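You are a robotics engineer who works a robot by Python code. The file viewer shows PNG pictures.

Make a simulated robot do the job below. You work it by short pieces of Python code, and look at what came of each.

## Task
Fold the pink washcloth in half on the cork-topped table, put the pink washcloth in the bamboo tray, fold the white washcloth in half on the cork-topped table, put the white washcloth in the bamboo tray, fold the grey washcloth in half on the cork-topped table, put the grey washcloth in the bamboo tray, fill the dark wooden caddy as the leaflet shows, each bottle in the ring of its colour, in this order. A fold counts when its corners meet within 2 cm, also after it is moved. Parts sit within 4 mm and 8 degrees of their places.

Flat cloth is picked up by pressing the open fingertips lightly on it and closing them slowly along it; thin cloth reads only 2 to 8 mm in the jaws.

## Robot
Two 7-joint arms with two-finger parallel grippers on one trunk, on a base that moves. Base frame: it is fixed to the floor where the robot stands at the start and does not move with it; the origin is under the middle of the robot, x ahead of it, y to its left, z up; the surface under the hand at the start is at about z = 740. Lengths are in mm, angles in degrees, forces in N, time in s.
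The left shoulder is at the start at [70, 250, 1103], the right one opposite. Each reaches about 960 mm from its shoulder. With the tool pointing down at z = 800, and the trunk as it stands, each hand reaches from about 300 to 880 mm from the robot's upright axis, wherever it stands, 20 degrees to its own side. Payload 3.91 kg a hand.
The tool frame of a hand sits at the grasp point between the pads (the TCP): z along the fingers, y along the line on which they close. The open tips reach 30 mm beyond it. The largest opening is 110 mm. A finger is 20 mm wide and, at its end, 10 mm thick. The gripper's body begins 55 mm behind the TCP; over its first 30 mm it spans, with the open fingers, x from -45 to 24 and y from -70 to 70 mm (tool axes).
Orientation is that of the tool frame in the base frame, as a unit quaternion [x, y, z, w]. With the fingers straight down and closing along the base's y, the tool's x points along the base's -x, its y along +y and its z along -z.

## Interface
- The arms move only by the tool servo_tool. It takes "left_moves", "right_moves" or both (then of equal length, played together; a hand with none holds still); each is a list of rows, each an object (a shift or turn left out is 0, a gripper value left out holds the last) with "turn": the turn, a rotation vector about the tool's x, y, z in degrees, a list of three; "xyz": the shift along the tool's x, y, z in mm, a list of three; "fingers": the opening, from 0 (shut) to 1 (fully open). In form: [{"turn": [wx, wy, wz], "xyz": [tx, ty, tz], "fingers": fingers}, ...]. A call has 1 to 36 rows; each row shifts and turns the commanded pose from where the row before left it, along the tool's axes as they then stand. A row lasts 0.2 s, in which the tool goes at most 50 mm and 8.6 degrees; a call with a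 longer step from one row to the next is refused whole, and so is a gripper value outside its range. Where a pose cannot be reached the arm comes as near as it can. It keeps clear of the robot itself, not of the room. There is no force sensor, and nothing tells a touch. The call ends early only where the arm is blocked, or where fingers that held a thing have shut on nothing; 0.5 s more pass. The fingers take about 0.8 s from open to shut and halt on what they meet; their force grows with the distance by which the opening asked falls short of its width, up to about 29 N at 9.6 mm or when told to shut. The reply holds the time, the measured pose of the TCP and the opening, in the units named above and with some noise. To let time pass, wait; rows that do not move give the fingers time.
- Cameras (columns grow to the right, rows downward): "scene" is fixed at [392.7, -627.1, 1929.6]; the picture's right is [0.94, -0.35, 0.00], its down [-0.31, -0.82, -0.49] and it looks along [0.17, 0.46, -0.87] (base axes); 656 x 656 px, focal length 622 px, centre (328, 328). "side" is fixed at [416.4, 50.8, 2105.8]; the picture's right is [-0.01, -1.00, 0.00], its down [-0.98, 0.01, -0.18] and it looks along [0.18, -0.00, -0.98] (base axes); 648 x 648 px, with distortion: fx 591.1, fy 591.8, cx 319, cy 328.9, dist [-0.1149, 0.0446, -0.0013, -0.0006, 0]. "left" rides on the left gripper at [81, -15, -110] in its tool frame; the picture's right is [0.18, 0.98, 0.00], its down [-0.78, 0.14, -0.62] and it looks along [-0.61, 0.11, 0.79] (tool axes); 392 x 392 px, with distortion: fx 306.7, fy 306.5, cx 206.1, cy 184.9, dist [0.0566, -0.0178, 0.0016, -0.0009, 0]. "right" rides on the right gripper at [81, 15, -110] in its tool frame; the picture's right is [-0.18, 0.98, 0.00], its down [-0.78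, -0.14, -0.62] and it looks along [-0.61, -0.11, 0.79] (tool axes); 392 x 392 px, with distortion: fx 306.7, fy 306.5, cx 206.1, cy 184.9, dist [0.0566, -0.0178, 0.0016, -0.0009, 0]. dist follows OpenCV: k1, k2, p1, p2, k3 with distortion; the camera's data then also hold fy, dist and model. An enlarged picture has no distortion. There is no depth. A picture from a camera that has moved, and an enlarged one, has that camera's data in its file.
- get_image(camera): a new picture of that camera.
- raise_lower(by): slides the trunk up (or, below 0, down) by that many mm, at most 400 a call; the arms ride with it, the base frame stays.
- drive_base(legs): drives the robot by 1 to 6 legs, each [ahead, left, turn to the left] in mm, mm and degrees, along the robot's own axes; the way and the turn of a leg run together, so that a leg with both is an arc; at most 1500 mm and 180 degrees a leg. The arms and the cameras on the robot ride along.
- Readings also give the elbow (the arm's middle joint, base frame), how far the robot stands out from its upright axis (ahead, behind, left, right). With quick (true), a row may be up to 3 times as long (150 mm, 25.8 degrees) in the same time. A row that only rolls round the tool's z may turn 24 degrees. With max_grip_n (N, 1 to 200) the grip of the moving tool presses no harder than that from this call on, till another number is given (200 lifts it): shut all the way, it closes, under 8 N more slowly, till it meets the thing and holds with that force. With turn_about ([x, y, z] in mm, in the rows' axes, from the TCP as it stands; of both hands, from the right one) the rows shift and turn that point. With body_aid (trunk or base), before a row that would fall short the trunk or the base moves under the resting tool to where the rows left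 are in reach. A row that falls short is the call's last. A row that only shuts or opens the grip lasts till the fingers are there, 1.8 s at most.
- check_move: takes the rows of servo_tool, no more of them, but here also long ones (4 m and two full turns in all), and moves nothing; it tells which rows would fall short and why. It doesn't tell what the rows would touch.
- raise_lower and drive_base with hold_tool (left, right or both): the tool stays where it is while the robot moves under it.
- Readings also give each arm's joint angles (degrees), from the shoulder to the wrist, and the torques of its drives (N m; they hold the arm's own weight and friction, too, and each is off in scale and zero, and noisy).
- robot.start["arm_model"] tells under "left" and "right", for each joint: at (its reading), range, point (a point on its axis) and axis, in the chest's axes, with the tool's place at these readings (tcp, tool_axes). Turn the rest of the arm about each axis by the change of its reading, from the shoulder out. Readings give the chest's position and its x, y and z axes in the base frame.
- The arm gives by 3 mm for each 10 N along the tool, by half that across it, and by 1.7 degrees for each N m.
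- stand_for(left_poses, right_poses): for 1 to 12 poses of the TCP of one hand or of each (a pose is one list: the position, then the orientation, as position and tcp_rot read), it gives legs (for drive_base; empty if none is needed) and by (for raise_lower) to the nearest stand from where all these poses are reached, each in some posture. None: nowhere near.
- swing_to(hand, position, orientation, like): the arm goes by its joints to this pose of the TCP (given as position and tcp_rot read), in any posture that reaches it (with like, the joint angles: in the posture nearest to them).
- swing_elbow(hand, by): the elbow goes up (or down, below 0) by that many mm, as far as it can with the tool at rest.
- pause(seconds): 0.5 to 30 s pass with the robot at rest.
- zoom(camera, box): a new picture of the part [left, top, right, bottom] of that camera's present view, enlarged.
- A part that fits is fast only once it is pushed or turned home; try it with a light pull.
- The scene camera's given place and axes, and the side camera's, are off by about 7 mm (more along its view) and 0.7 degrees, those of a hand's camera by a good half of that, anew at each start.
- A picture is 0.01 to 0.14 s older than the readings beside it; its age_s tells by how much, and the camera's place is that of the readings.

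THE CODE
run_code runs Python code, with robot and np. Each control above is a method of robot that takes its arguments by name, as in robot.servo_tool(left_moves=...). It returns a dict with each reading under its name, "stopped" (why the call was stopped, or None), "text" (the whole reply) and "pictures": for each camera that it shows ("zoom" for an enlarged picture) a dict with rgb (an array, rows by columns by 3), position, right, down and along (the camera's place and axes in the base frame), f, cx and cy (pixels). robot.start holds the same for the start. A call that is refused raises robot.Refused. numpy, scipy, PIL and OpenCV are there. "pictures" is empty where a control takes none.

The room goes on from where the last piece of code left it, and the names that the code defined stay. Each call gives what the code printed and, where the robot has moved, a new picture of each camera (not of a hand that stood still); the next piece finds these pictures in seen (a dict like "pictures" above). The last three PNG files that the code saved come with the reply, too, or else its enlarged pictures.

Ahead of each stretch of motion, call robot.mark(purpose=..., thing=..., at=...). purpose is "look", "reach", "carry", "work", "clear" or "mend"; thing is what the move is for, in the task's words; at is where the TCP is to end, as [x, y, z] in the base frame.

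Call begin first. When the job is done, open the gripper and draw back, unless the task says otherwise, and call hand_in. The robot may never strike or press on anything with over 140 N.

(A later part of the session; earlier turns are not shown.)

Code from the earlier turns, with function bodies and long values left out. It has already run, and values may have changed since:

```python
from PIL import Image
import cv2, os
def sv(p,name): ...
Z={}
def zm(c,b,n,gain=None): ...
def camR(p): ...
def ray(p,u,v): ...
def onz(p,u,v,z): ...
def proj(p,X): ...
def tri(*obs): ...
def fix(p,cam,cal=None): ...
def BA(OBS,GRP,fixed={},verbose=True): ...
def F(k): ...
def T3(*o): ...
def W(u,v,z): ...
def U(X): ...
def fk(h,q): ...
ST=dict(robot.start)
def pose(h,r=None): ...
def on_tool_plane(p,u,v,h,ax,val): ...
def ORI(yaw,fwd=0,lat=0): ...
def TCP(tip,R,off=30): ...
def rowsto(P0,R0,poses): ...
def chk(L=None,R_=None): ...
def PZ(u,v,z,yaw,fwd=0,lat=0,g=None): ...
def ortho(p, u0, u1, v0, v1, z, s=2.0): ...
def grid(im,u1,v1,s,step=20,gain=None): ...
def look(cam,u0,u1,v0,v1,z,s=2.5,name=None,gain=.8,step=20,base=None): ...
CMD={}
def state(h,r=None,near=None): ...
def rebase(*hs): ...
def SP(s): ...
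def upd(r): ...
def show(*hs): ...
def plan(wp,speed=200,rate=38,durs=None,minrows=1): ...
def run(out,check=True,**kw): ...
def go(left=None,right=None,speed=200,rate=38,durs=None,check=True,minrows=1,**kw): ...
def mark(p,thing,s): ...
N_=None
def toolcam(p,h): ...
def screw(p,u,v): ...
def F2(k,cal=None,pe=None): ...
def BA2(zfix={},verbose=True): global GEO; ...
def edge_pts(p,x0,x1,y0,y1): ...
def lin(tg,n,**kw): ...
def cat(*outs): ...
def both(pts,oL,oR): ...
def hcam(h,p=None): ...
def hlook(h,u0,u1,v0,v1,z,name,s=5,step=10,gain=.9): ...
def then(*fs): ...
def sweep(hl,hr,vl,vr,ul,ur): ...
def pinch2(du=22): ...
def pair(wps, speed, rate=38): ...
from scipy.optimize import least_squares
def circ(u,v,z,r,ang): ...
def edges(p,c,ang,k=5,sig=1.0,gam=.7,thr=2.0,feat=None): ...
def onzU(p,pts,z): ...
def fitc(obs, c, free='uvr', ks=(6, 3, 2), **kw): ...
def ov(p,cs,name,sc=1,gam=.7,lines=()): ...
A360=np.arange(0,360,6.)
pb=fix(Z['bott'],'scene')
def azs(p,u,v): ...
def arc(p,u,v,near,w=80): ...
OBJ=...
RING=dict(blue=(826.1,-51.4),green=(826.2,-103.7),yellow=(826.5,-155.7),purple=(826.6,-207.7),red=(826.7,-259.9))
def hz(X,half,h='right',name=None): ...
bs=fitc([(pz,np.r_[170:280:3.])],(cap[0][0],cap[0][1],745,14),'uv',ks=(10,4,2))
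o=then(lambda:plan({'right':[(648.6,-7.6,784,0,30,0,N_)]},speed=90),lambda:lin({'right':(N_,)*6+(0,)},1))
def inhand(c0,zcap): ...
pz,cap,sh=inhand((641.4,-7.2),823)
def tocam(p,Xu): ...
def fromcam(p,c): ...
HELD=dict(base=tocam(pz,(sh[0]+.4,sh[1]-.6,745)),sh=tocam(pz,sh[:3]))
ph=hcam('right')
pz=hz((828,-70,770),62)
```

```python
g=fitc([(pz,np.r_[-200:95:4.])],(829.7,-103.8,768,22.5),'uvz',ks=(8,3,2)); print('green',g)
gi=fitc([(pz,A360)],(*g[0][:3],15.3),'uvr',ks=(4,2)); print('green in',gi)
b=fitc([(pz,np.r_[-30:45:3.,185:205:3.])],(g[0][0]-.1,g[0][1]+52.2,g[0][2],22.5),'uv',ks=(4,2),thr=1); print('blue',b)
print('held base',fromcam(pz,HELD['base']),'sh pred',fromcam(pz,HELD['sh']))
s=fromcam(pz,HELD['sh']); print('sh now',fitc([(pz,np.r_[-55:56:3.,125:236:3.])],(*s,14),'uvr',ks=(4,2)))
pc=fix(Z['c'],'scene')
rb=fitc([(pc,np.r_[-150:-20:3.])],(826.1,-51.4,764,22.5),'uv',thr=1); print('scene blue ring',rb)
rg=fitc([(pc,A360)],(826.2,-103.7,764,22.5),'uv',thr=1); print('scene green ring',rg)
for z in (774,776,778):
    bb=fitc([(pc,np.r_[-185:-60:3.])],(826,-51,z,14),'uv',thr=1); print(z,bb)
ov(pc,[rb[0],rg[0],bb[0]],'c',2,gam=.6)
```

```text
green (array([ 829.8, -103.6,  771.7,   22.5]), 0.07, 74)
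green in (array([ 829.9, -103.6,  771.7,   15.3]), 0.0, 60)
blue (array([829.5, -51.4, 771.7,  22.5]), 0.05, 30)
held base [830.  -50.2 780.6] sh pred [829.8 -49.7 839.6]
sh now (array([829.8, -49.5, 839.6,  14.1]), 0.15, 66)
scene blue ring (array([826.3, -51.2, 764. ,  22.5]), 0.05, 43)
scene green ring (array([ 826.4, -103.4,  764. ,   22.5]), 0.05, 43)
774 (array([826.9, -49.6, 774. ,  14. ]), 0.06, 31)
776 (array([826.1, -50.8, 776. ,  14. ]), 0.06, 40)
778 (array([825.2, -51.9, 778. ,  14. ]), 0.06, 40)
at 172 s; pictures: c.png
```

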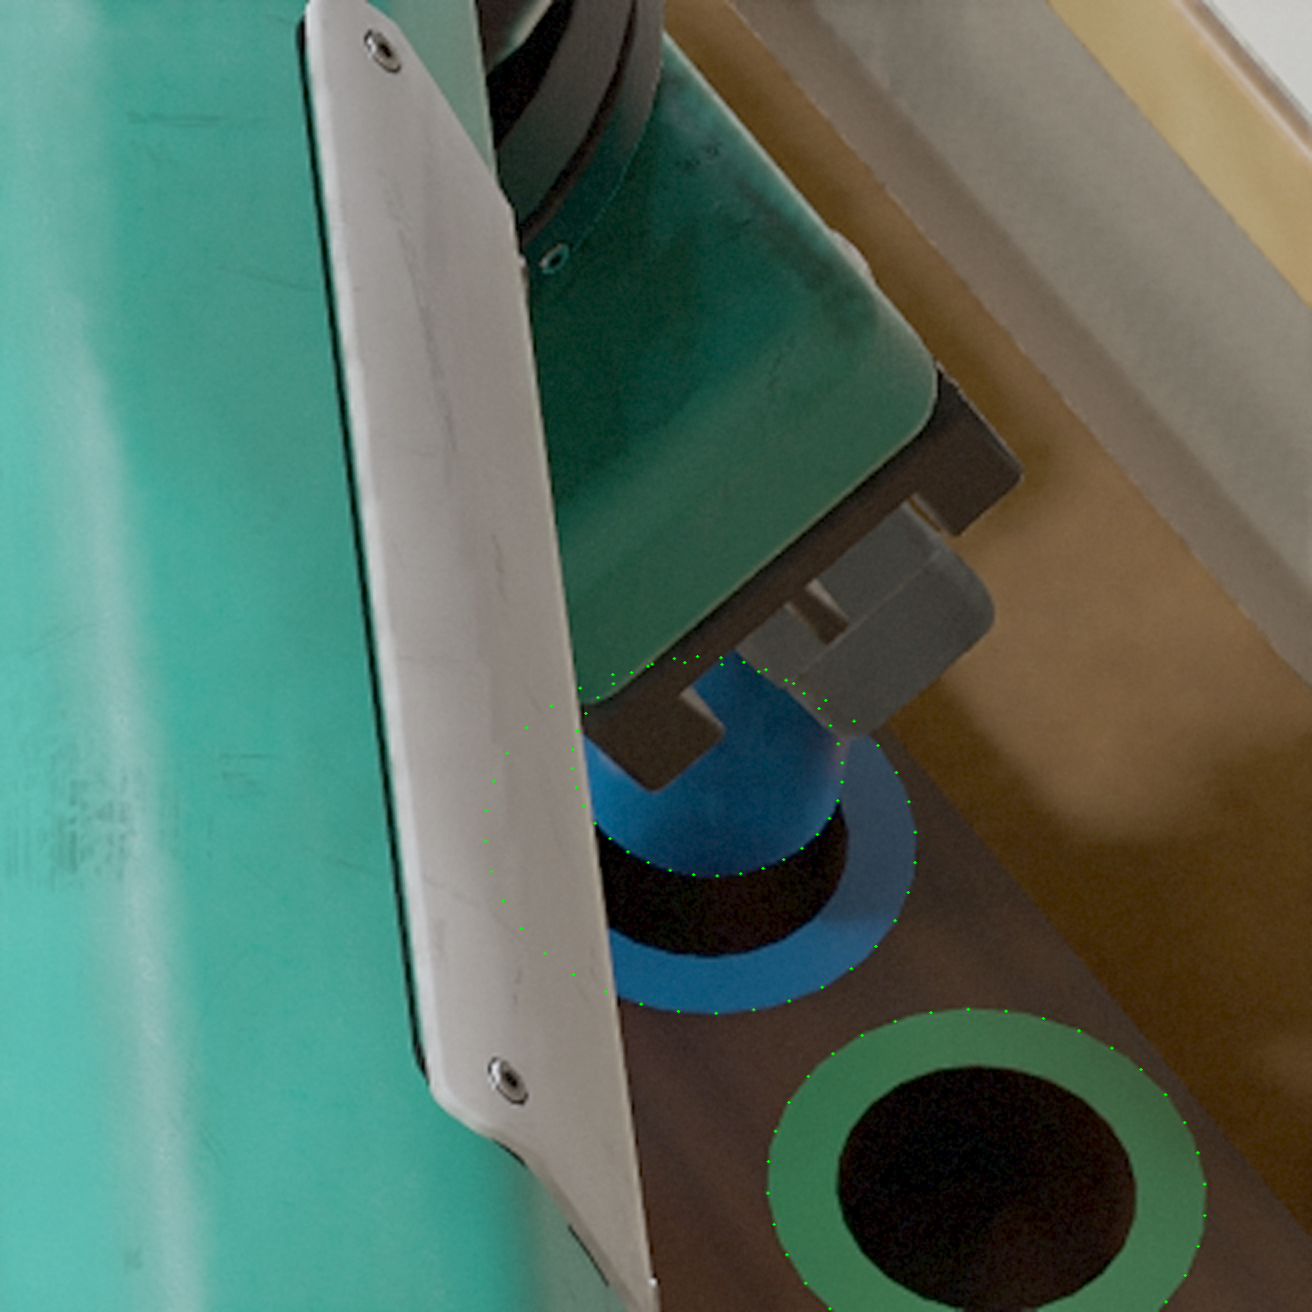

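```python
for z0 in (750,754,758):
    print('green floor',fitc([(pz,np.r_[-150:-30:3.])],(829.9,-103.6,z0,15.3),'z',ks=(5,3),thr=.5,gam=.5))
for z0 in (744,747,750):
    print('dish floor',fitc([(pb,arc(pb,768,-231,False,50))],(768.3,-231,z0,36.3),'z',ks=(5,3),thr=.4,gam=.5))
a=ov(pz,[(829.9,-103.6,753.7,15.3)],None,2,gam=.45); b=ov(pb,[(768.3,-231,746,36.3)],None,2,gam=.5)
Image.fromarray(np.hstack([a[150:550,430:784],b[170:570,470:890]])).resize((1548,800)).save('c.png')
```

```text
green floor (array([ 829.9, -103.6,  754.7,   15.3]), 0.14, 37)
green floor (array([ 829.9, -103.6,  754.7,   15.3]), 0.14, 37)
green floor (array([ 829.9, -103.6,  754.7,   15.3]), 0.15, 37)
dish floor (array([ 768.3, -231. ,  745.9,   36.3]), 0.14, 22)
dish floor (array([ 768.3, -231. ,  746. ,   36.3]), 0.17, 22)
dish floor (array([ 768.3, -231. ,  749.7,   36.3]), 0.57, 12)
at 172 s; pictures: c.png
```

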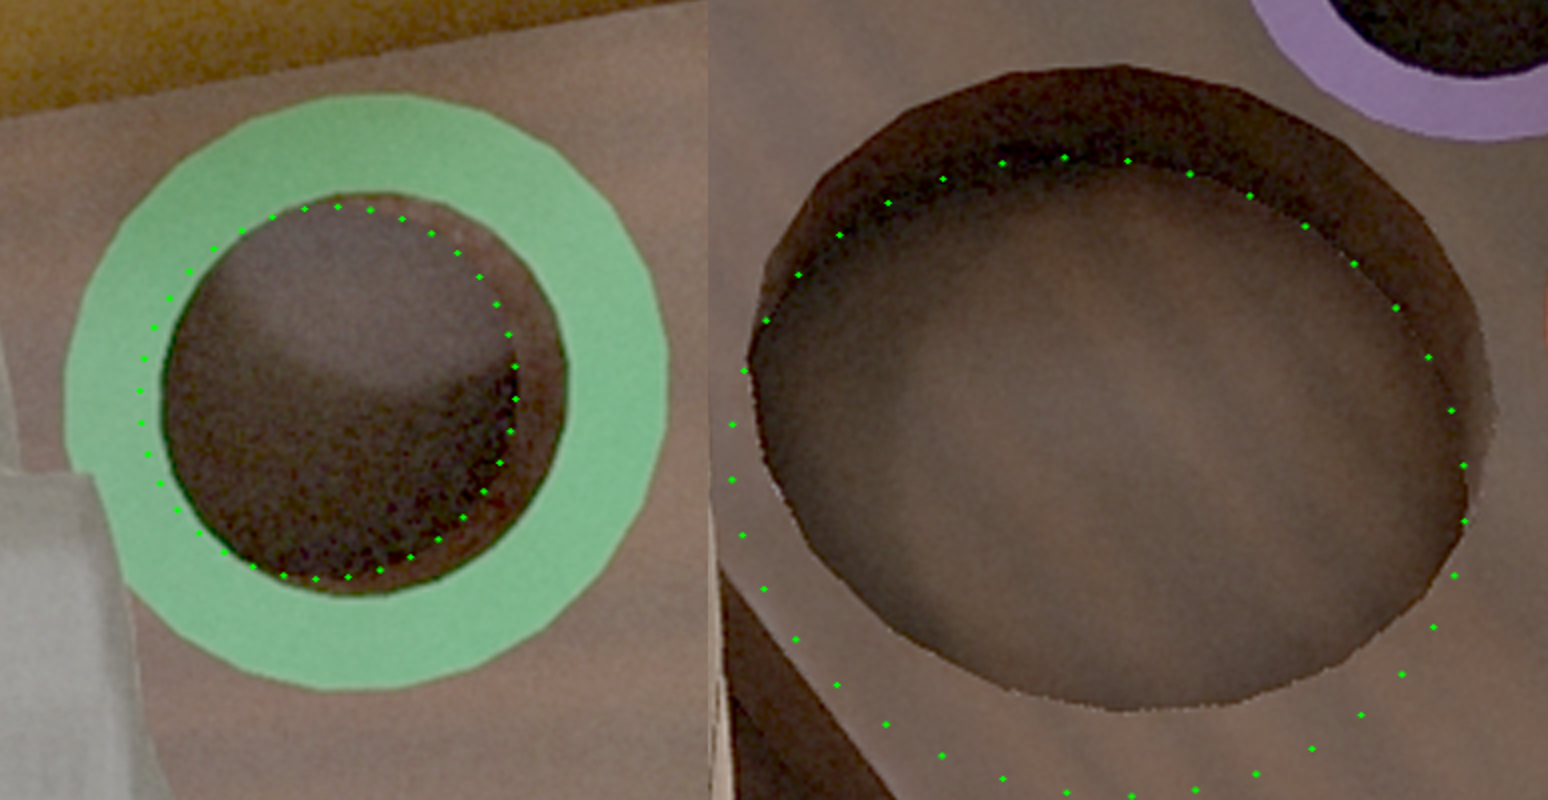

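```python
go(right=[(836.3,-52.1,813,N_,N_,N_,N_),(836.3,-52.1,790,N_,N_,N_,N_)],speed=[30,35])
show('right')
pz=hz((828,-75,770),62)
g=fitc([(pz,np.r_[-200:80:4.])],(829.7,-103.8,771,22.5),'uvz',ks=(8,3,2)); print('green',g)
s=fromcam(pz,HELD['sh']); print('pred',s,fromcam(pz,HELD['base']),'sh now',fitc([(pz,np.r_[-55:56:3.,125:236:3.])],(*s,14),'uvz',ks=(4,2)))
ov(pz,[g[0],(*s,14)],'h',2,gam=.7)
zm('scene',[375,215,435,275],'c',0.7)
```

```text
right meas [835.5 -51.4 793.    0.1  30.1   0.1  26.9] cmd [836.3 -52.1 790.    0.   30.    0.    0. ] 
   q [  83.3   17.9  -97.6   77.7 -122.8   66.    69.1] tq [23.17, -0.45, 8.59, -0.22, -0.09, -0.46, 0.12] elbow [ 524.8 -358.7 1057.1]
green (array([ 829.8, -103.5,  771.4,   22.5]), 0.07, 70)
pred [828.8 -51.  813. ] [829.2 -51.6 754. ] sh now (array([829. , -50.9, 813.1,  14. ]), 0.06, 67)
at 173 s; pictures: scene, right, side, h.png, c.png
```

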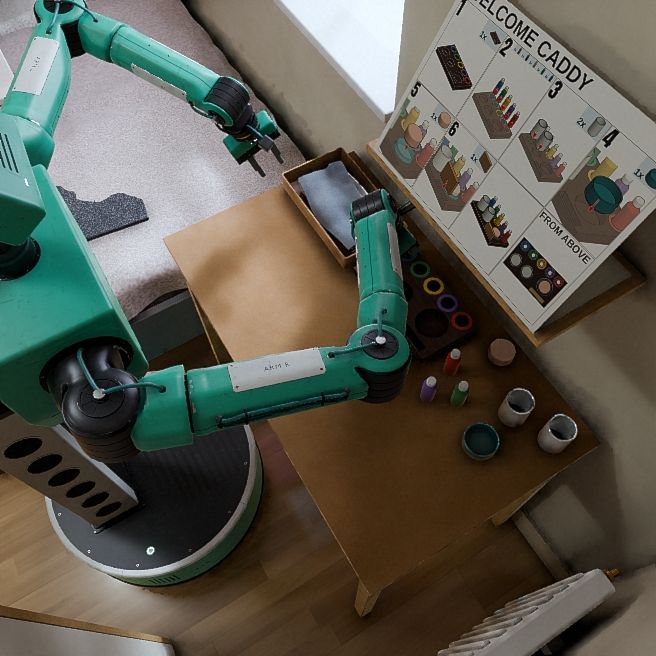

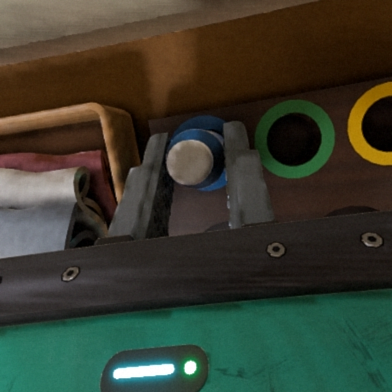

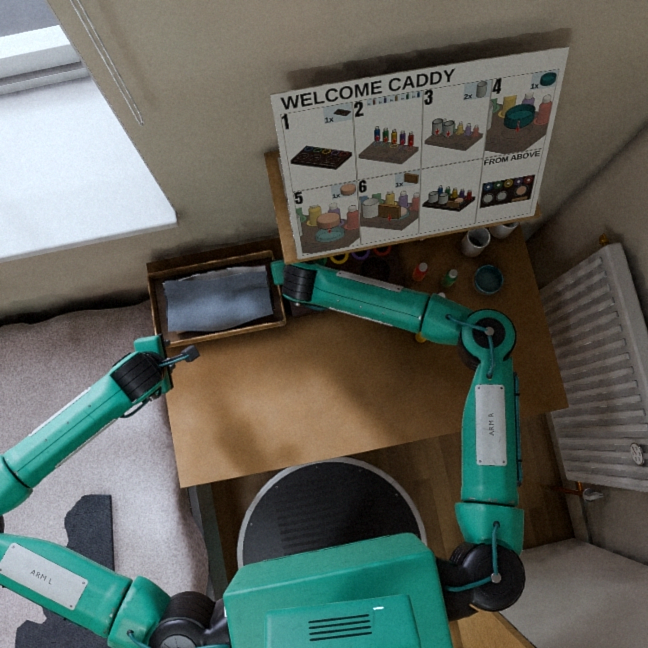

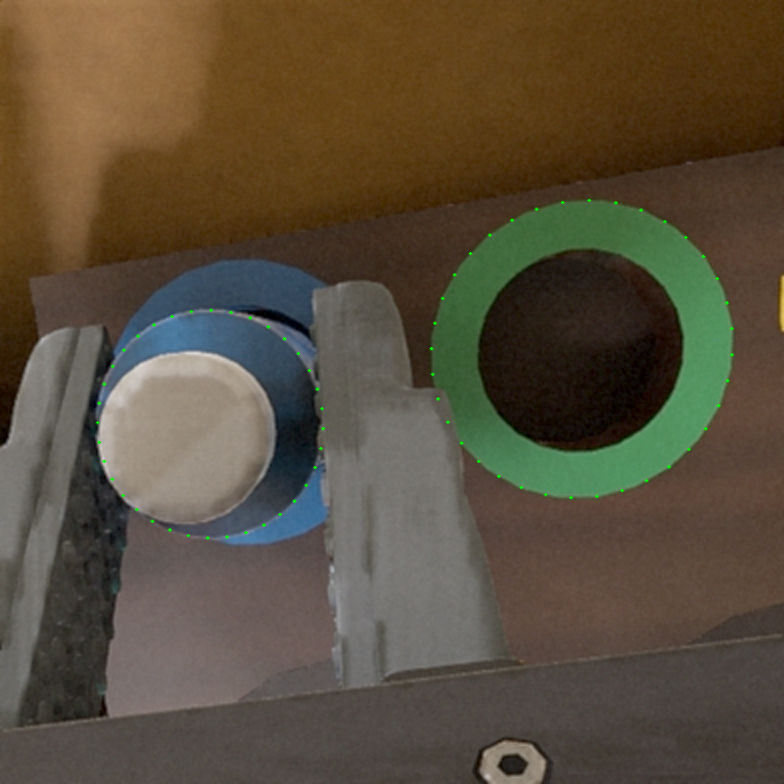

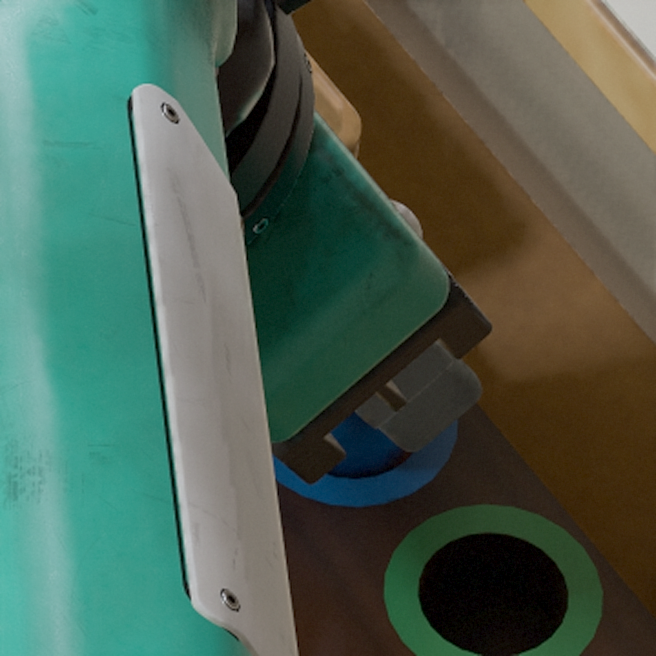

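```python
def openrow(g):
    o=lin({'right':(N_,)*6+(g,)},1); o['right'][0][0]={'fingers':g/110.}; return o
def shut():
    return openrow(0.)
OFF=np.array([4.2,.6])
def leave(thing,g,back):
    mark('clear',thing,back); return then(lambda:openrow(g))
def release_reach(prev,name,via=(),g=42,speed=(110,230,150)):
    u,v=np.array(OBJ[name])+OFF; c=CMD['right']
    back=(c[0]-42,c[1],842,0,30,0,N_)
    wps=[back]+[tuple(w)+(0,30,0,48) for w in via]+[(u+7-29,v,835,0,30,0,48)]
    sp=[speed[0]]+[speed[1]]*len(via)+[speed[2] if via else speed[1]]
    mark('clear',prev+' bottle',back[:6]); run(openrow(g))
    mark('reach',name+' bottle',(u+7,v,784,0,30,0)); go(right=wps,speed=sp)
def seebottle(name,z0=745):
    u,v=np.array(OBJ[name])+OFF
    pz=hz((u,v,805),21)
    cap=fitc([(pz,np.r_[-60:200:4.])],(u,v,z0+78,9.07),'uvr',ks=(18,8,3,2))
    sh=fitc([(pz,np.r_[-160:70:4.])],(cap[0][0],cap[0][1],z0+59,14),'uvr',ks=(6,3,2))
    bs=fitc([(pz,np.r_[180:270:3.])],(sh[0][0]+.4,sh[0][1]-.6,z0,14),'uv',ks=(5,3,2))
    print(name,'cap',cap,'sh',sh,'base',bs,'off',sh[0][:2]-OBJ[name]); ov(pz,[cap[0],sh[0],bs[0]],'h',2,gam=1)
    return sh[0],bs[0]
release_reach('blue','yellow',via=[(660,-240,856)])
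show('right'); sh0,bs0=seebottle('yellow')
zm('scene',[380,215,480,315],'c',0.7)
```

```text
right meas [ 581.3 -306.2  835.4    0.1   29.9    0.3   47.8] cmd [ 581.6 -307.5  835.     0.    30.     0.    48. ] 
   q [  86.4   71.  -100.6  133.9 -129.2   68.8   71.3] tq [11.93, 1.45, 8.56, 0.95, -0.58, -0.19, 0.17] elbow [ 289.1 -625.2 1090.1]
yellow cap (array([ 604.1, -307.9,  823. ,    9.1]), 0.02, 57) sh (array([ 604.2, -308.1,  804. ,   13.9]), 0.03, 56) base (array([ 604.6, -308.5,  745. ,   14. ]), 0.02, 30) off [ 4.8 -0. ]
at 178 s; pictures: scene, right, side, h.png, c.png
```

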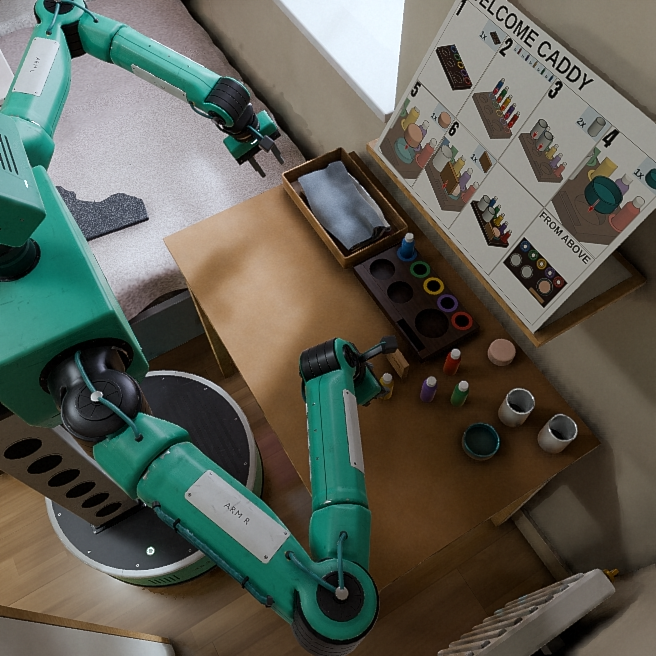

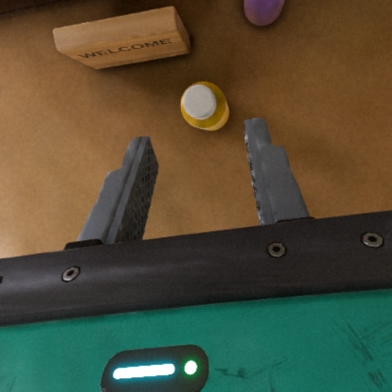

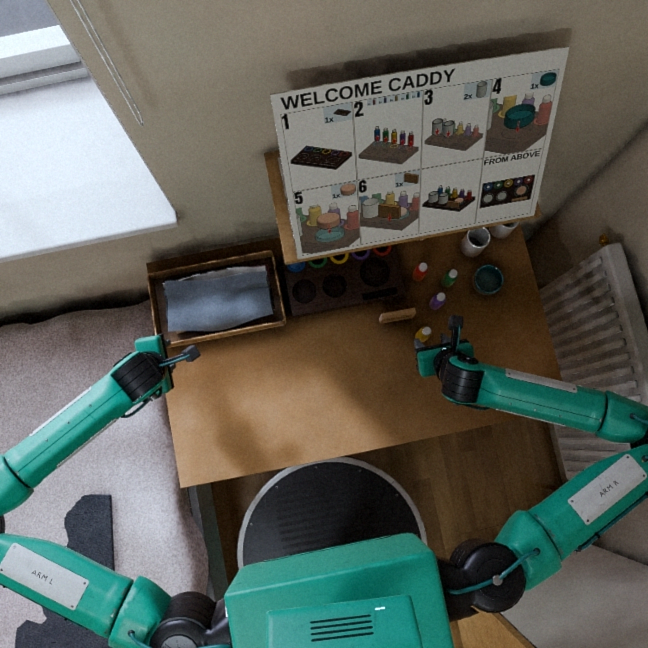

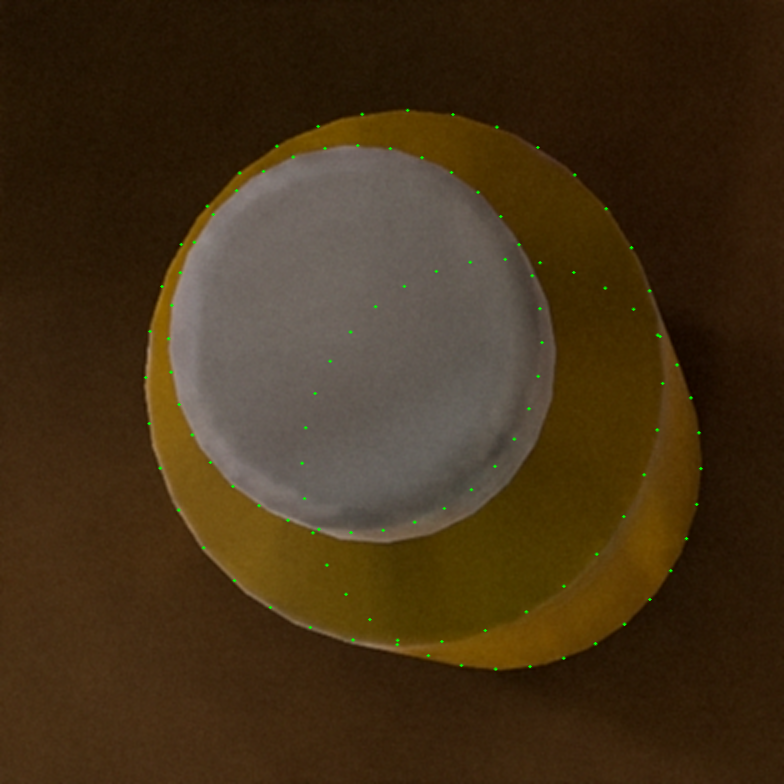

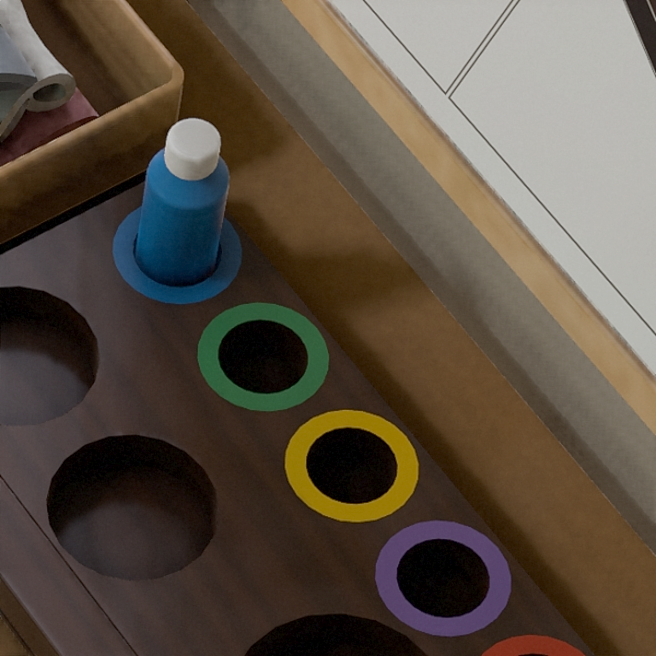

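```python
pc=fix(Z['c'],'scene')
print('blue cap',fitc([(pc,arc(pc,826,-51,False,85))],(826.3,-51.2,824,9.07),'uv'),fitc([(pc,arc(pc,826,-51,False,85))],(826.3,-51.2,824,9.07),'z'))
zm('scene',[350,235,490,375],'cad',0.6); pc=fix(Z['cad'],'scene')
LAY={}
for nm,(u,v,r) in dict(h1=(753.6,-58.8,28.5),h2=(754.3,-131.1,28.5),h3=(768.3,-231,36.3),green=(826.2,-103.7,22.5),yellow=(826.5,-155.7,22.5),purple=(826.6,-207.7,22.5),red=(826.7,-259.9,22.5)).items():
    c=fitc([(pc,A360)],(u,v,764,r),'uvr',thr=.7,gam=.5,ks=(4,2)); print(nm,c); LAY[nm]=c[0]
LAY['blue']=fitc([(pc,arc(pc,826,-51,True,110))],(826.2,-51.3,764,22.5),'uv',thr=.7,gam=.5,ks=(4,2))[0]; print(LAY['blue'])
zm('scene',[375,310,440,385],'slot',0.6)
zm('side',[350,270,425,335],'slot2',0.6)
Z['card_h']=hz((660,-262,775),52); Image.fromarray(cv2.resize(np.asarray(Z['card_h']['rgb']),None,fx=2,fy=2)).save('h.png')
```

```text
blue cap (array([827.7, -49.1, 824. ,   9.1]), 0.07, 43) (array([826.3, -51.2, 827.3,   9.1]), 0.2, 43)
h1 (array([753.9, -58.5, 764. ,  28.9]), 0.11, 60)
h2 (array([ 754. , -130.7,  764. ,   28.9]), 0.12, 59)
h3 (array([ 768.2, -231. ,  764. ,   36.3]), 0.12, 60)
green (array([ 826.4, -103.2,  764. ,   22.5]), 0.02, 60)
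yellow (array([ 826.5, -155.4,  764. ,   22.6]), 0.02, 60)
purple (array([ 826.6, -207.6,  764. ,   22.5]), 0.02, 60)
red (array([ 826.7, -259.8,  764. ,   22.5]), 0.01, 60)
[826.2 -51.1 764.   22.5]
at 178 s; pictures: slot.png, slot2.png, h.png
```

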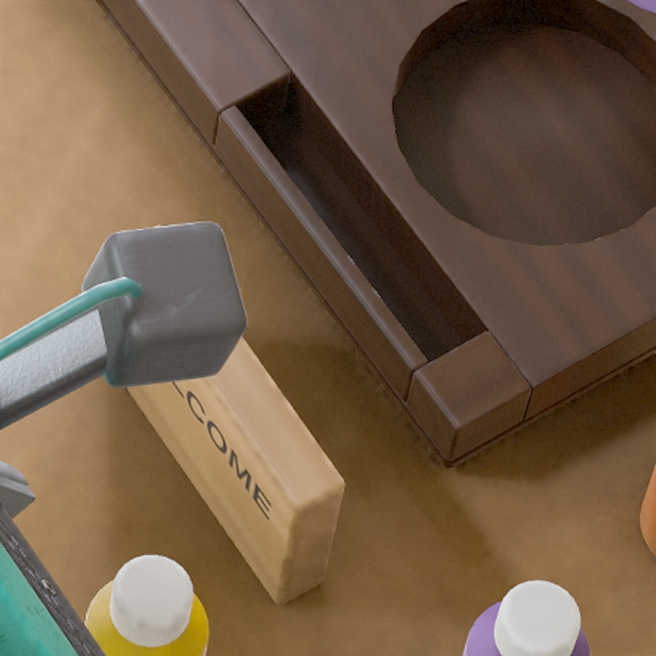

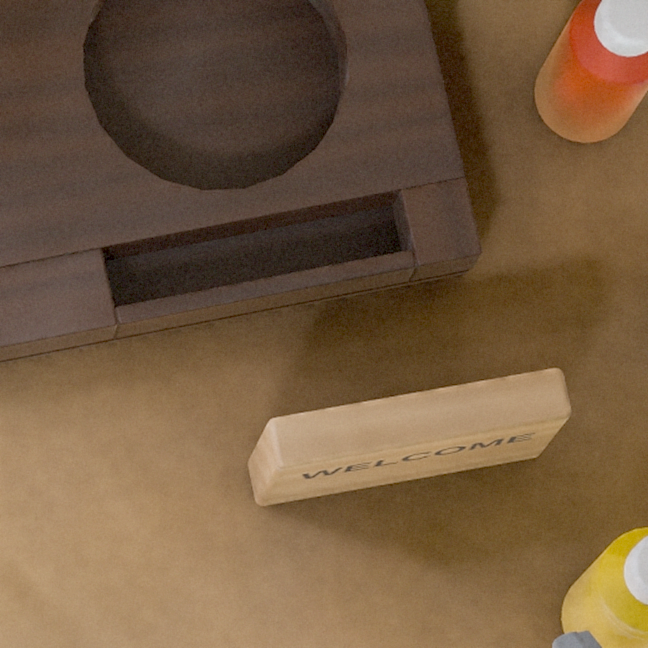

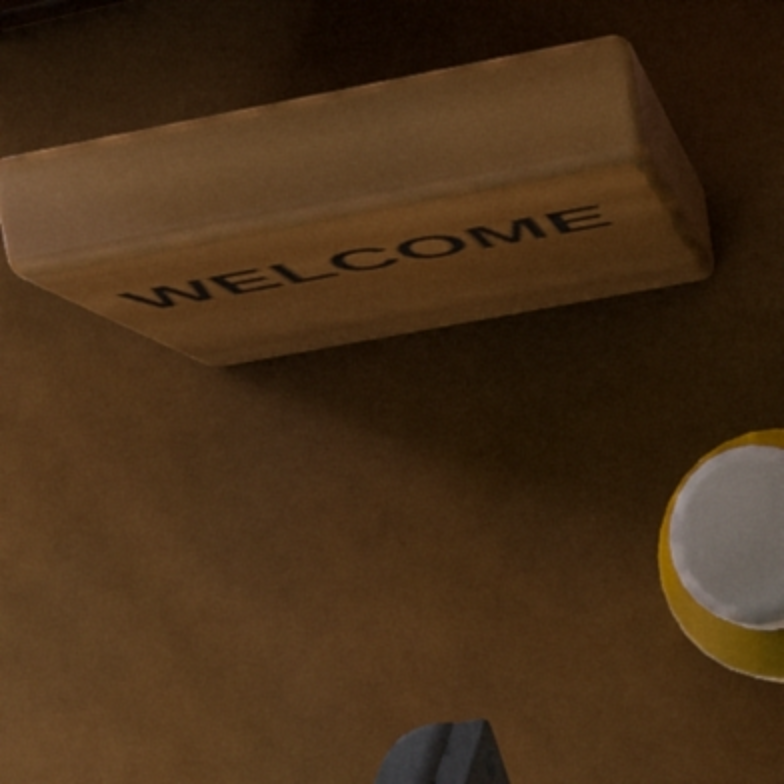

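```python
p1=fix(Z['slot'],'scene'); p2=fix(Z['slot2'],'side'); p3=Z['card_h']
print('slot corners');
for a,b in [((233,106),(115,306)),((291,73),(103,248)),((487,331),(401,190)),((427,363),(411,251))]:
    X,e=tri((p1,*a),(p2,*b)); print(U(X),e,U(onz(p1,*a,764)),U(onz(p2,*b,764)))
print('card')
for a,b in [((344,482),(563,368)),((297,509),(571,414)),((281,604),(537,459))]:
    X,e=tri((p1,*a),(p2,*b)); print(U(X),e)
print('caddy corner bottom',U(onz(p1,450,466,741)),[U(onz(p1,455,429,z)) for z in(762,764,766)])
def grasp_bottle(name,sh0,bs0):
    mark('reach',name+' bottle',(sh0[0]+7,sh0[1],784,0,30,0))
    run(then(lambda:plan({'right':[(sh0[0]+7.2,sh0[1]-.6,784,0,30,0,N_)]},speed=90),shut),max_grip_n=12)
    show('right')
    pz,cap,sh=inhand(sh0[:2],823); d=bs0[:2]-sh0[:2]
    HELD.update(base=tocam(pz,(sh[0]+d[0],sh[1]+d[1],745)),sh=tocam(pz,sh[:3]))
    st=state('right'); HELD['rel']=np.r_[sh[:2]+d,745]-st[:3]; print('rel',HELD['rel'],'d',d)
    ov(pz,[cap,sh,(sh[0]+d[0],sh[1]+d[1],745,14)],'h',2,gam=1)
grasp_bottle('yellow',sh0,bs0)
```

```text
slot corners
[ 705.6 -190.2  764.2] [0.5, 0.5] [ 705.2 -190.1  764. ] [ 706.2 -190.4  764. ]
[ 722.2 -190.3  765.4] [0.1, 0.1] [ 722.6 -189.7  764. ] [ 722.6 -190.5  764. ]
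[ 722.7 -273.6  764.4] [0.1, 0.1] [ 722.7 -273.4  764. ] [ 722.9 -273.7  764. ]
[ 705.8 -272.8  763.3] [0.0, 0.0] [ 705.5 -273.   764. ] [ 705.7 -272.7  764. ]
card
[ 660.1 -299.6  794.9] [0.2, 0.2]
[ 647.6 -299.2  793.4] [0.3, 0.3]
[ 647.7 -298.9  738.8] [0.8, 0.8]
caddy corner bottom [ 703.1 -290.6  741. ] [array([ 701.9, -290.3,  762. ]), array([ 701.2, -291. ,  764. ]), array([ 700.4, -291.7,  766. ])]
right meas [ 611.1 -307.5  785.     0.1   29.9   -0.2   26.7] cmd [ 611.4 -308.7  784.     0.    30.     0.     0. ] 
   q [  81.8   66.6 -103.5  126.6 -135.2   63.7   72.8] tq [12.39, 2.42, 7.0, 2.57, -0.28, -0.13, 0.19] elbow [ 314.9 -612.5 1076. ]
cap (array([ 603.8, -307.2,  823. ,    9.1]), 0.06, 27) sh (array([ 603.9, -307. ,  804. ,   13.9]), 0.06, 72) cam [ 610.3 -326.3  947.6]
rel [ -6.9   0.  -40. ] d [ 0.3 -0.4]
at 181 s; pictures: scene, right, side, h.png
```

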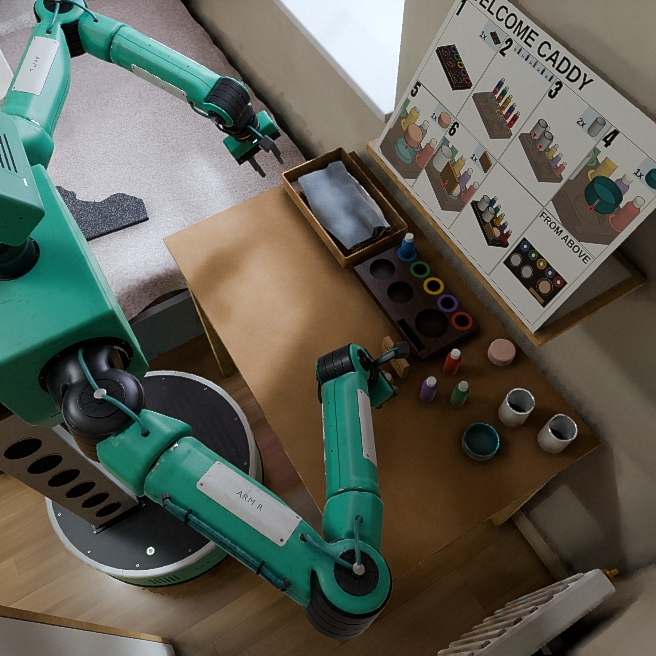

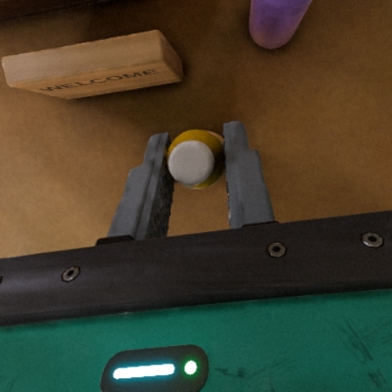

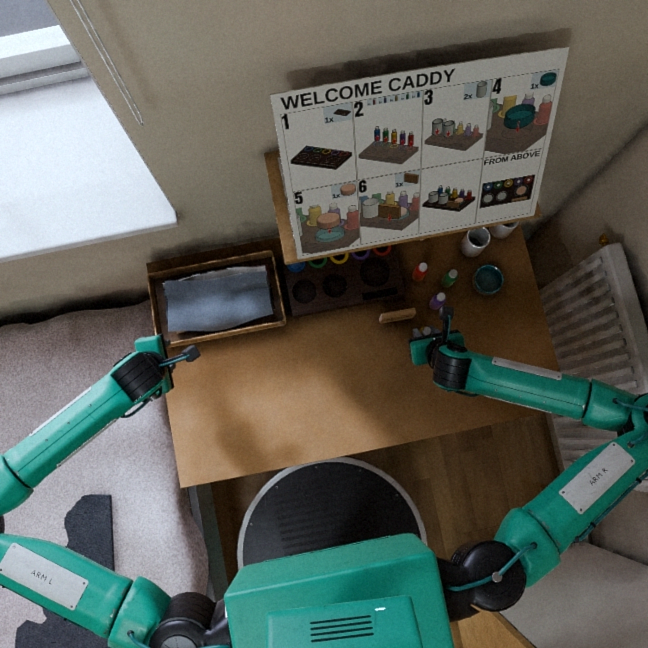

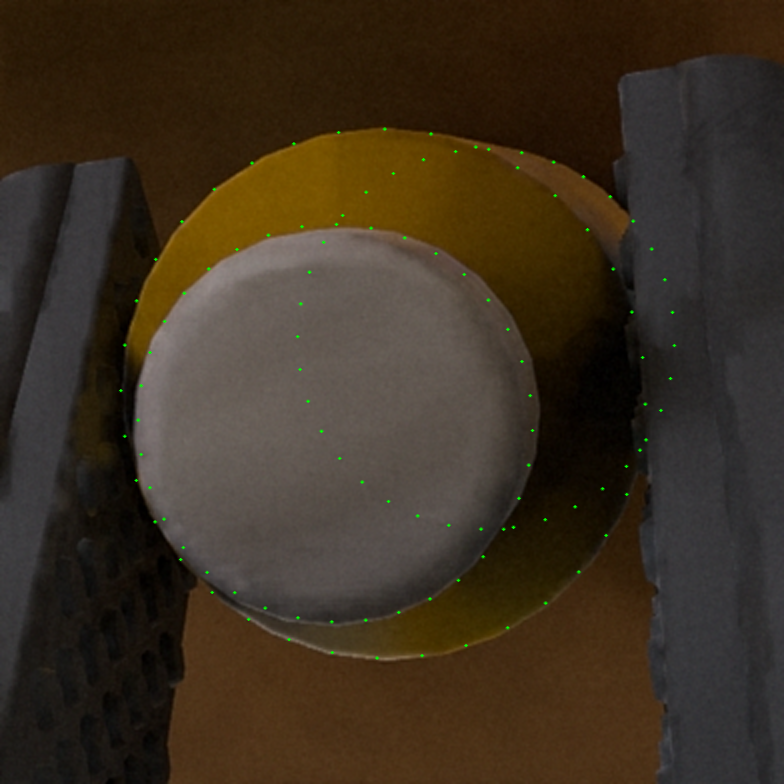

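```python
show('right')
ROFF=np.array([3.4,-.3,771.5])
def carry_hover(name,via,speed):
    t=LAY[name][:2]+ROFF[:2]-HELD['rel'][:2]+[0,-.6]; zh=ROFF[2]+8-HELD['rel'][2]
    mark('carry',name+' bottle',(t[0],t[1],zh-26,0,30,0))
    go(right=[tuple(w)+(N_,)*4 for w in via]+[(t[0],t[1],zh,N_,N_,N_,N_)],speed=speed); show('right')
def ringfit(pz,items,off0,ks=(6,3,2),thr=1.):
    # items: (name,radius,angles); common shift (du,dv) and height z
    x=np.array(off0,float)
    for k in ks:
        E=[(LAY[n][:2],r,edges(pz,(LAY[n][0]+x[0],LAY[n][1]+x[1],x[2],r),a,k,thr=thr)) for n,r,a in items]
        f=lambda y:np.concatenate([np.linalg.norm(onzU(pz,e,y[2])[:,:2]-c-y[:2],axis=1)-r for c,r,e in E if len(e)])
        s=least_squares(f,x,loss='cauchy',f_scale=.15); x=s.x
    return x,round(float(np.median(abs(s.fun))),2),[len(e) for c,r,e in E]
def align(name,items,dv=0,half=80):
    c=LAY[name]; pz=hz((c[0]+3,c[1]+dv,771),half)
    x,e,n=ringfit(pz,items,ROFF)
    s=fromcam(pz,HELD['sh']); shn=fitc([(pz,np.r_[-55:56:3.,125:236:3.])],(*s,14),'uv',ks=(3,2))
    b=fromcam(pz,HELD['base']); d=c[:2]+x[:2]-b[:2]
    print('ring off',x,e,n,'| slip',shn[0][:2]-s[:2],'| base',b,'correction',d,'gap',b[2]-x[2])
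    ov(pz,[(LAY[n_][0]+x[0],LAY[n_][1]+x[1],x[2],r) for n_,r,a in items]+[shn[0]],'h',2,gam=.7)
    return d,b[2]-x[2],x
carry_hover('yellow',[(614,-305,835),(640,-288,856),(700,-245,853),(790,-180,830)],[110,110,170,170,130])
d,gap,x=align('yellow',[('purple',22.5,np.r_[-200:95:4.]),('purple',15.3,A360),('yellow',22.5,np.r_[-30:45:3.]),('green',22.5,np.r_[-20:200:4.])],dv=-10,half=85)
```

```text
right meas [ 611.1 -307.5  785.     0.1   29.9   -0.2   26.7] cmd [ 611.4 -308.7  784.     0.    30.     0.     0. ] 
   q [  81.8   66.6 -103.5  126.6 -135.2   63.7   72.8] tq [12.39, 2.42, 7.0, 2.57, -0.28, -0.13, 0.19] elbow [ 314.9 -612.5 1076. ]
right meas [ 837.  -154.9  820.    -0.1   30.2    0.    26.7] cmd [ 836.7 -156.3  819.5    0.    30.     0.     0. ] 
   q [  85.6   30.6  -97.1   84.8 -120.2   64.2   63.1] tq [24.81, 0.97, 10.42, 1.08, -0.53, -0.35, 0.22] elbow [ 494.4 -440.4 1076. ]
ring off [  3.6  -0.1 770.8] 0.1 [74, 60, 24, 47] | slip [0.1 0.2] | base [ 830.6 -154.7  779.9] correction [-0.6 -0.8] gap 9.158623929414716
at 184 s; pictures: scene, right, side, h.png
```

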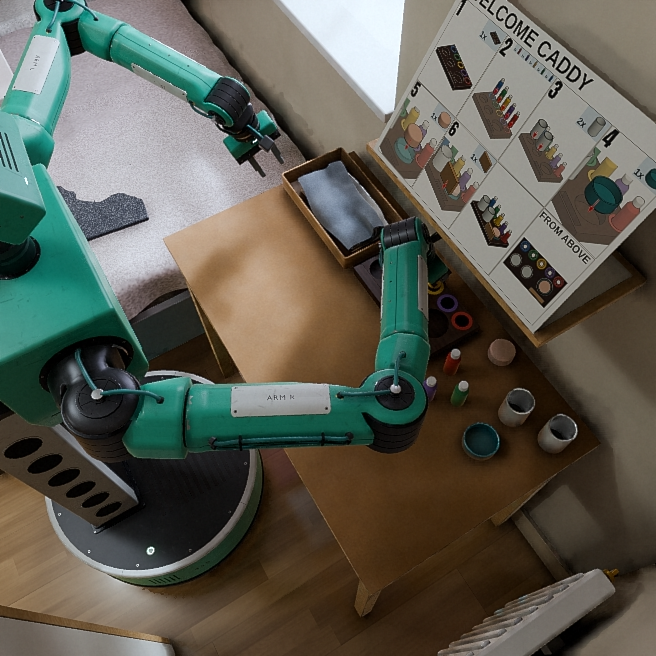

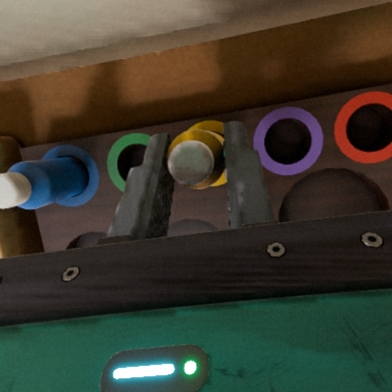

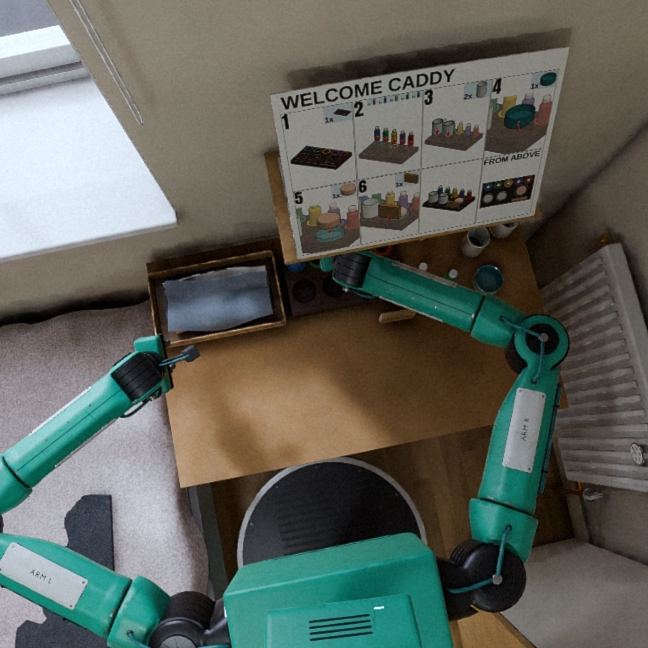

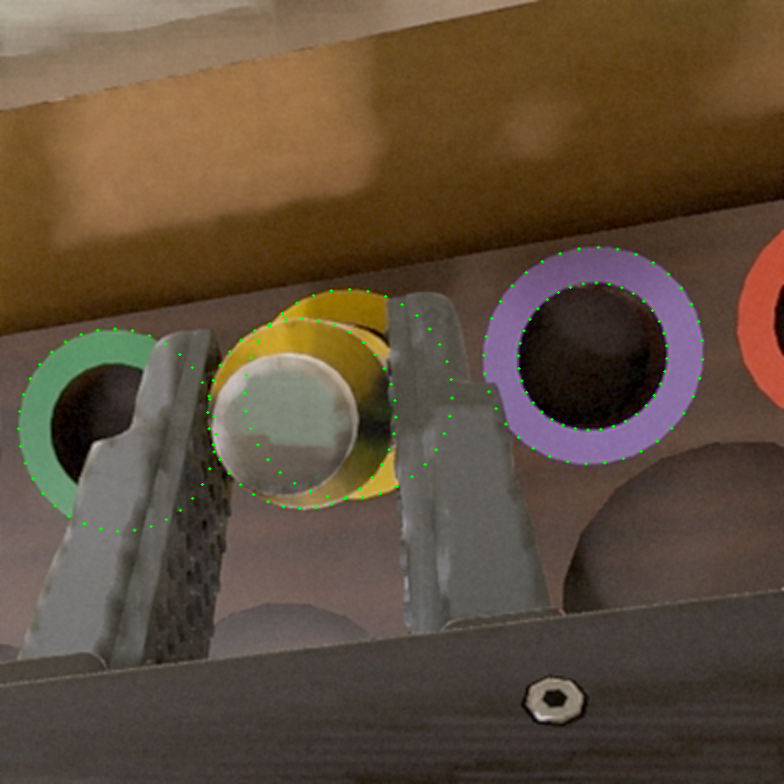

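```python
def insert(d,gap,depth=17.6,over=1.3):
    c=CMD['right'].copy(); m=state('right'); zs=m[2]-gap-depth
    go(right=[(c[0]+d[0],c[1]+d[1],c[2]-gap*.6,N_,N_,N_,N_),(c[0]+d[0],c[1]+d[1],zs-over-(m[2]-c[2]),N_,N_,N_,N_)],speed=[30,38])
    show('right'); e=state('right')[2]-zs; print('above expected seat',round(e,1)); return e
def seated(name,items,dv=0,half=80):
    d,gap,x=align(name,items,dv,half); return gap
e=insert(d,gap)
g_=seated('yellow',[('purple',22.5,np.r_[-200:80:4.]),('purple',15.3,A360),('yellow',22.5,np.r_[-30:45:3.])],dv=-15,half=70)
assert abs(e)<2.5 and g_<-15.5
release_reach('yellow','purple',via=[(705,-310,856)])
show('right'); sh0,bs0=seebottle('purple')
zm('scene',[380,215,480,315],'c',0.7)
```

```text
right meas [ 835.6 -155.7  795.1    0.1   30.4   -0.1   26.7] cmd [ 836.1 -157.2  791.4    0.    30.     0.     0. ] 
   q [  83.4   30.3  -97.7   84.1 -122.5   62.5   63.9] tq [21.37, -0.09, 7.9, 1.13, -0.04, -0.21, 0.18] elbow [ 493.9 -439.3 1063. ]
above expected seat 1.9
ring off [  3.7   0.1 771.5] 0.08 [70, 60, 25] | slip [0.2 0.2] | base [ 829.4 -155.7  755.2] correction [0.8 0.4] gap -16.31425431690593
right meas [ 651.9 -356.   835.4    0.    30.3    0.    47.6] cmd [ 651.8 -357.3  835.     0.    30.     0.    48. ] 
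   q [  86.4   70.7  -98.9  120.7 -123.7   62.2   59.3] tq [14.26, 1.8, 9.11, 1.89, -0.45, -0.27, 0.04] elbow [ 291.2 -624.3 1093.9]
purple cap (array([ 674.1, -357.3,  823. ,    9.1]), 0.03, 57) sh (array([ 674.2, -357.5,  804. ,   14. ]), 0.03, 57) base (array([ 674.4, -357.9,  745. ,   14. ]), 0.03, 30) off [4.6 0.4]
at 189 s; pictures: scene, right, side, h.png, c.png
```

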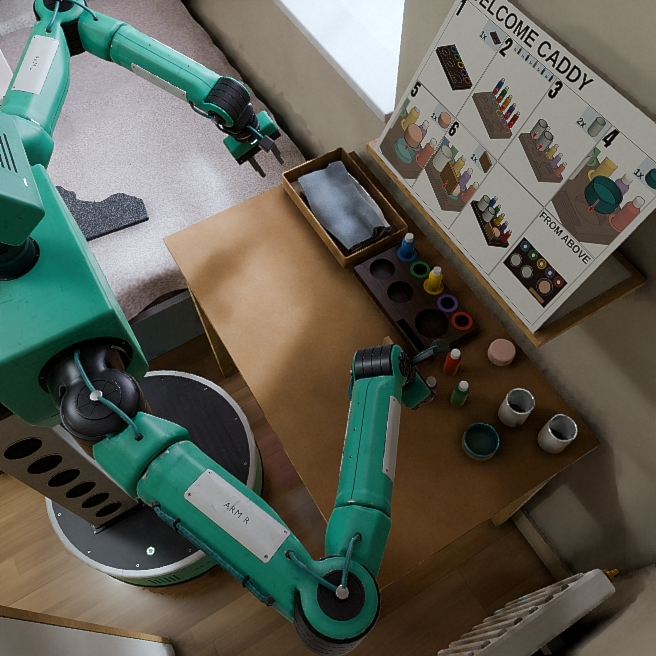

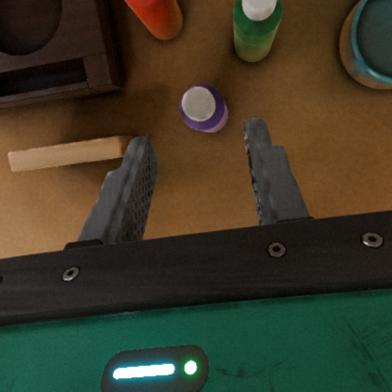

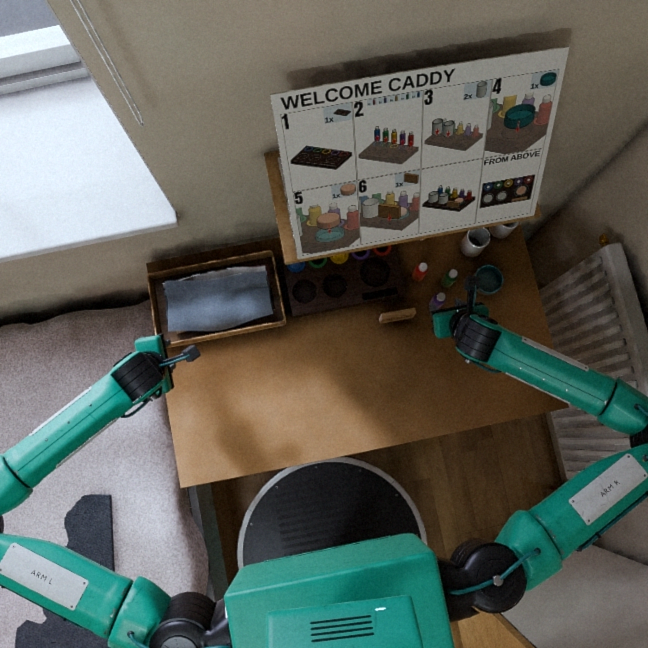

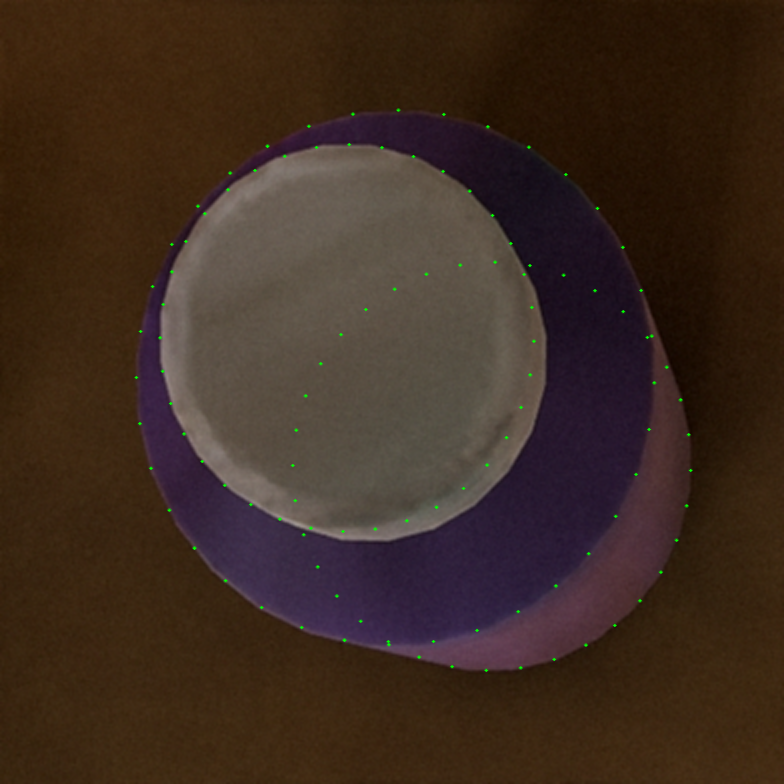

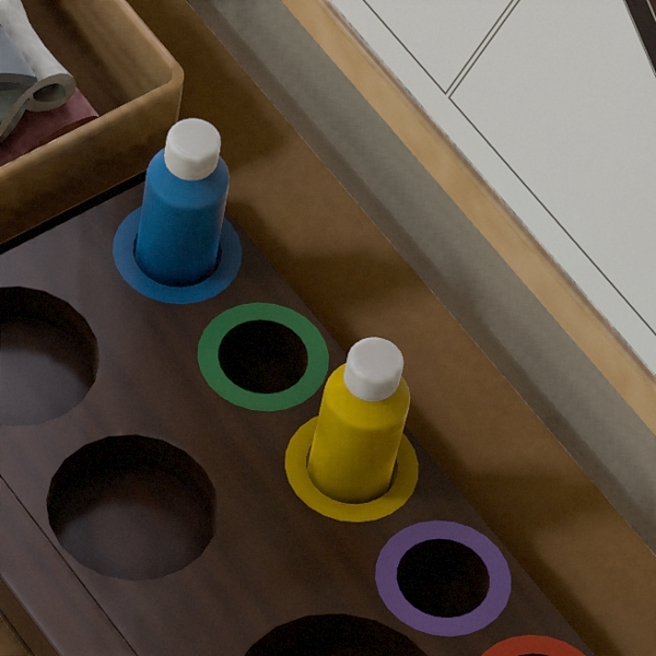

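```python
def capcheck(names,box=[380,215,490,335]):
    pc=fix(zm('scene',box,'c',0.7),'scene')
    for n in names:
        c=LAY[n]; a=arc(pc,c[0],c[1],False,85)
        print(n,'cap z if centred',fitc([(pc,a)],(c[0],c[1],826.5,9.07),'z')[0][2],'offset if z=826.5',fitc([(pc,a)],(c[0],c[1],826.5,9.07),'uv')[0][:2]-c[:2])
capcheck(['blue','yellow'])
grasp_bottle('purple',sh0,bs0)
assert 25.5<ST['right_opening']<28.5
carry_hover('purple',[(686,-350,822),(712,-305,838),(790,-228,829)],[100,150,170,130])
d,gap,x=align('purple',[('red',22.5,np.r_[-200:95:4.]),('red',15.3,A360),('purple',22.5,np.r_[-30:45:3.])],dv=-15,half=72)
```

```text
blue cap z if centred 827.36 offset if z=826.5 [0.3 0.6]
yellow cap z if centred 826.73 offset if z=826.5 [-0.1  0.3]
right meas [ 680.5 -357.   784.3   -0.1   30.    -0.1   26.9] cmd [ 681.4 -358.1  784.     0.    30.     0.     0. ] 
   q [  82.5   66.1 -101.5  113.4 -127.4   56.7   60.3] tq [15.24, 2.99, 9.02, 1.54, -0.35, -0.34, 0.06] elbow [ 318.4 -611.1 1079. ]
cap (array([ 673.7, -357. ,  823. ,    9.1]), 0.07, 36) sh (array([ 673.8, -356.5,  804. ,   14.1]), 0.05, 71) cam [ 679.7 -376.2  947.1]
rel [ -6.5   0.2 -39.3] d [ 0.2 -0.4]
right meas [ 837.  -207.1  819.2    0.    30.    -0.1   26.9] cmd [ 836.5 -208.7  818.8    0.    30.     0.     0. ] 
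   q [  85.7   36.1  -97.5   86.1 -118.8   62.    58.9] tq [24.68, 0.56, 9.89, 0.58, -0.4, -0.35, 0.15] elbow [ 475.  -473.4 1079.1]
ring off [  3.7   0.1 771.1] 0.08 [74, 60, 24] | slip [0.1 0.2] | base [ 830.3 -207.   779.9] correction [-0.  -0.6] gap 8.80699535889903
at 195 s; pictures: scene, right, side, c.png, h.png
```

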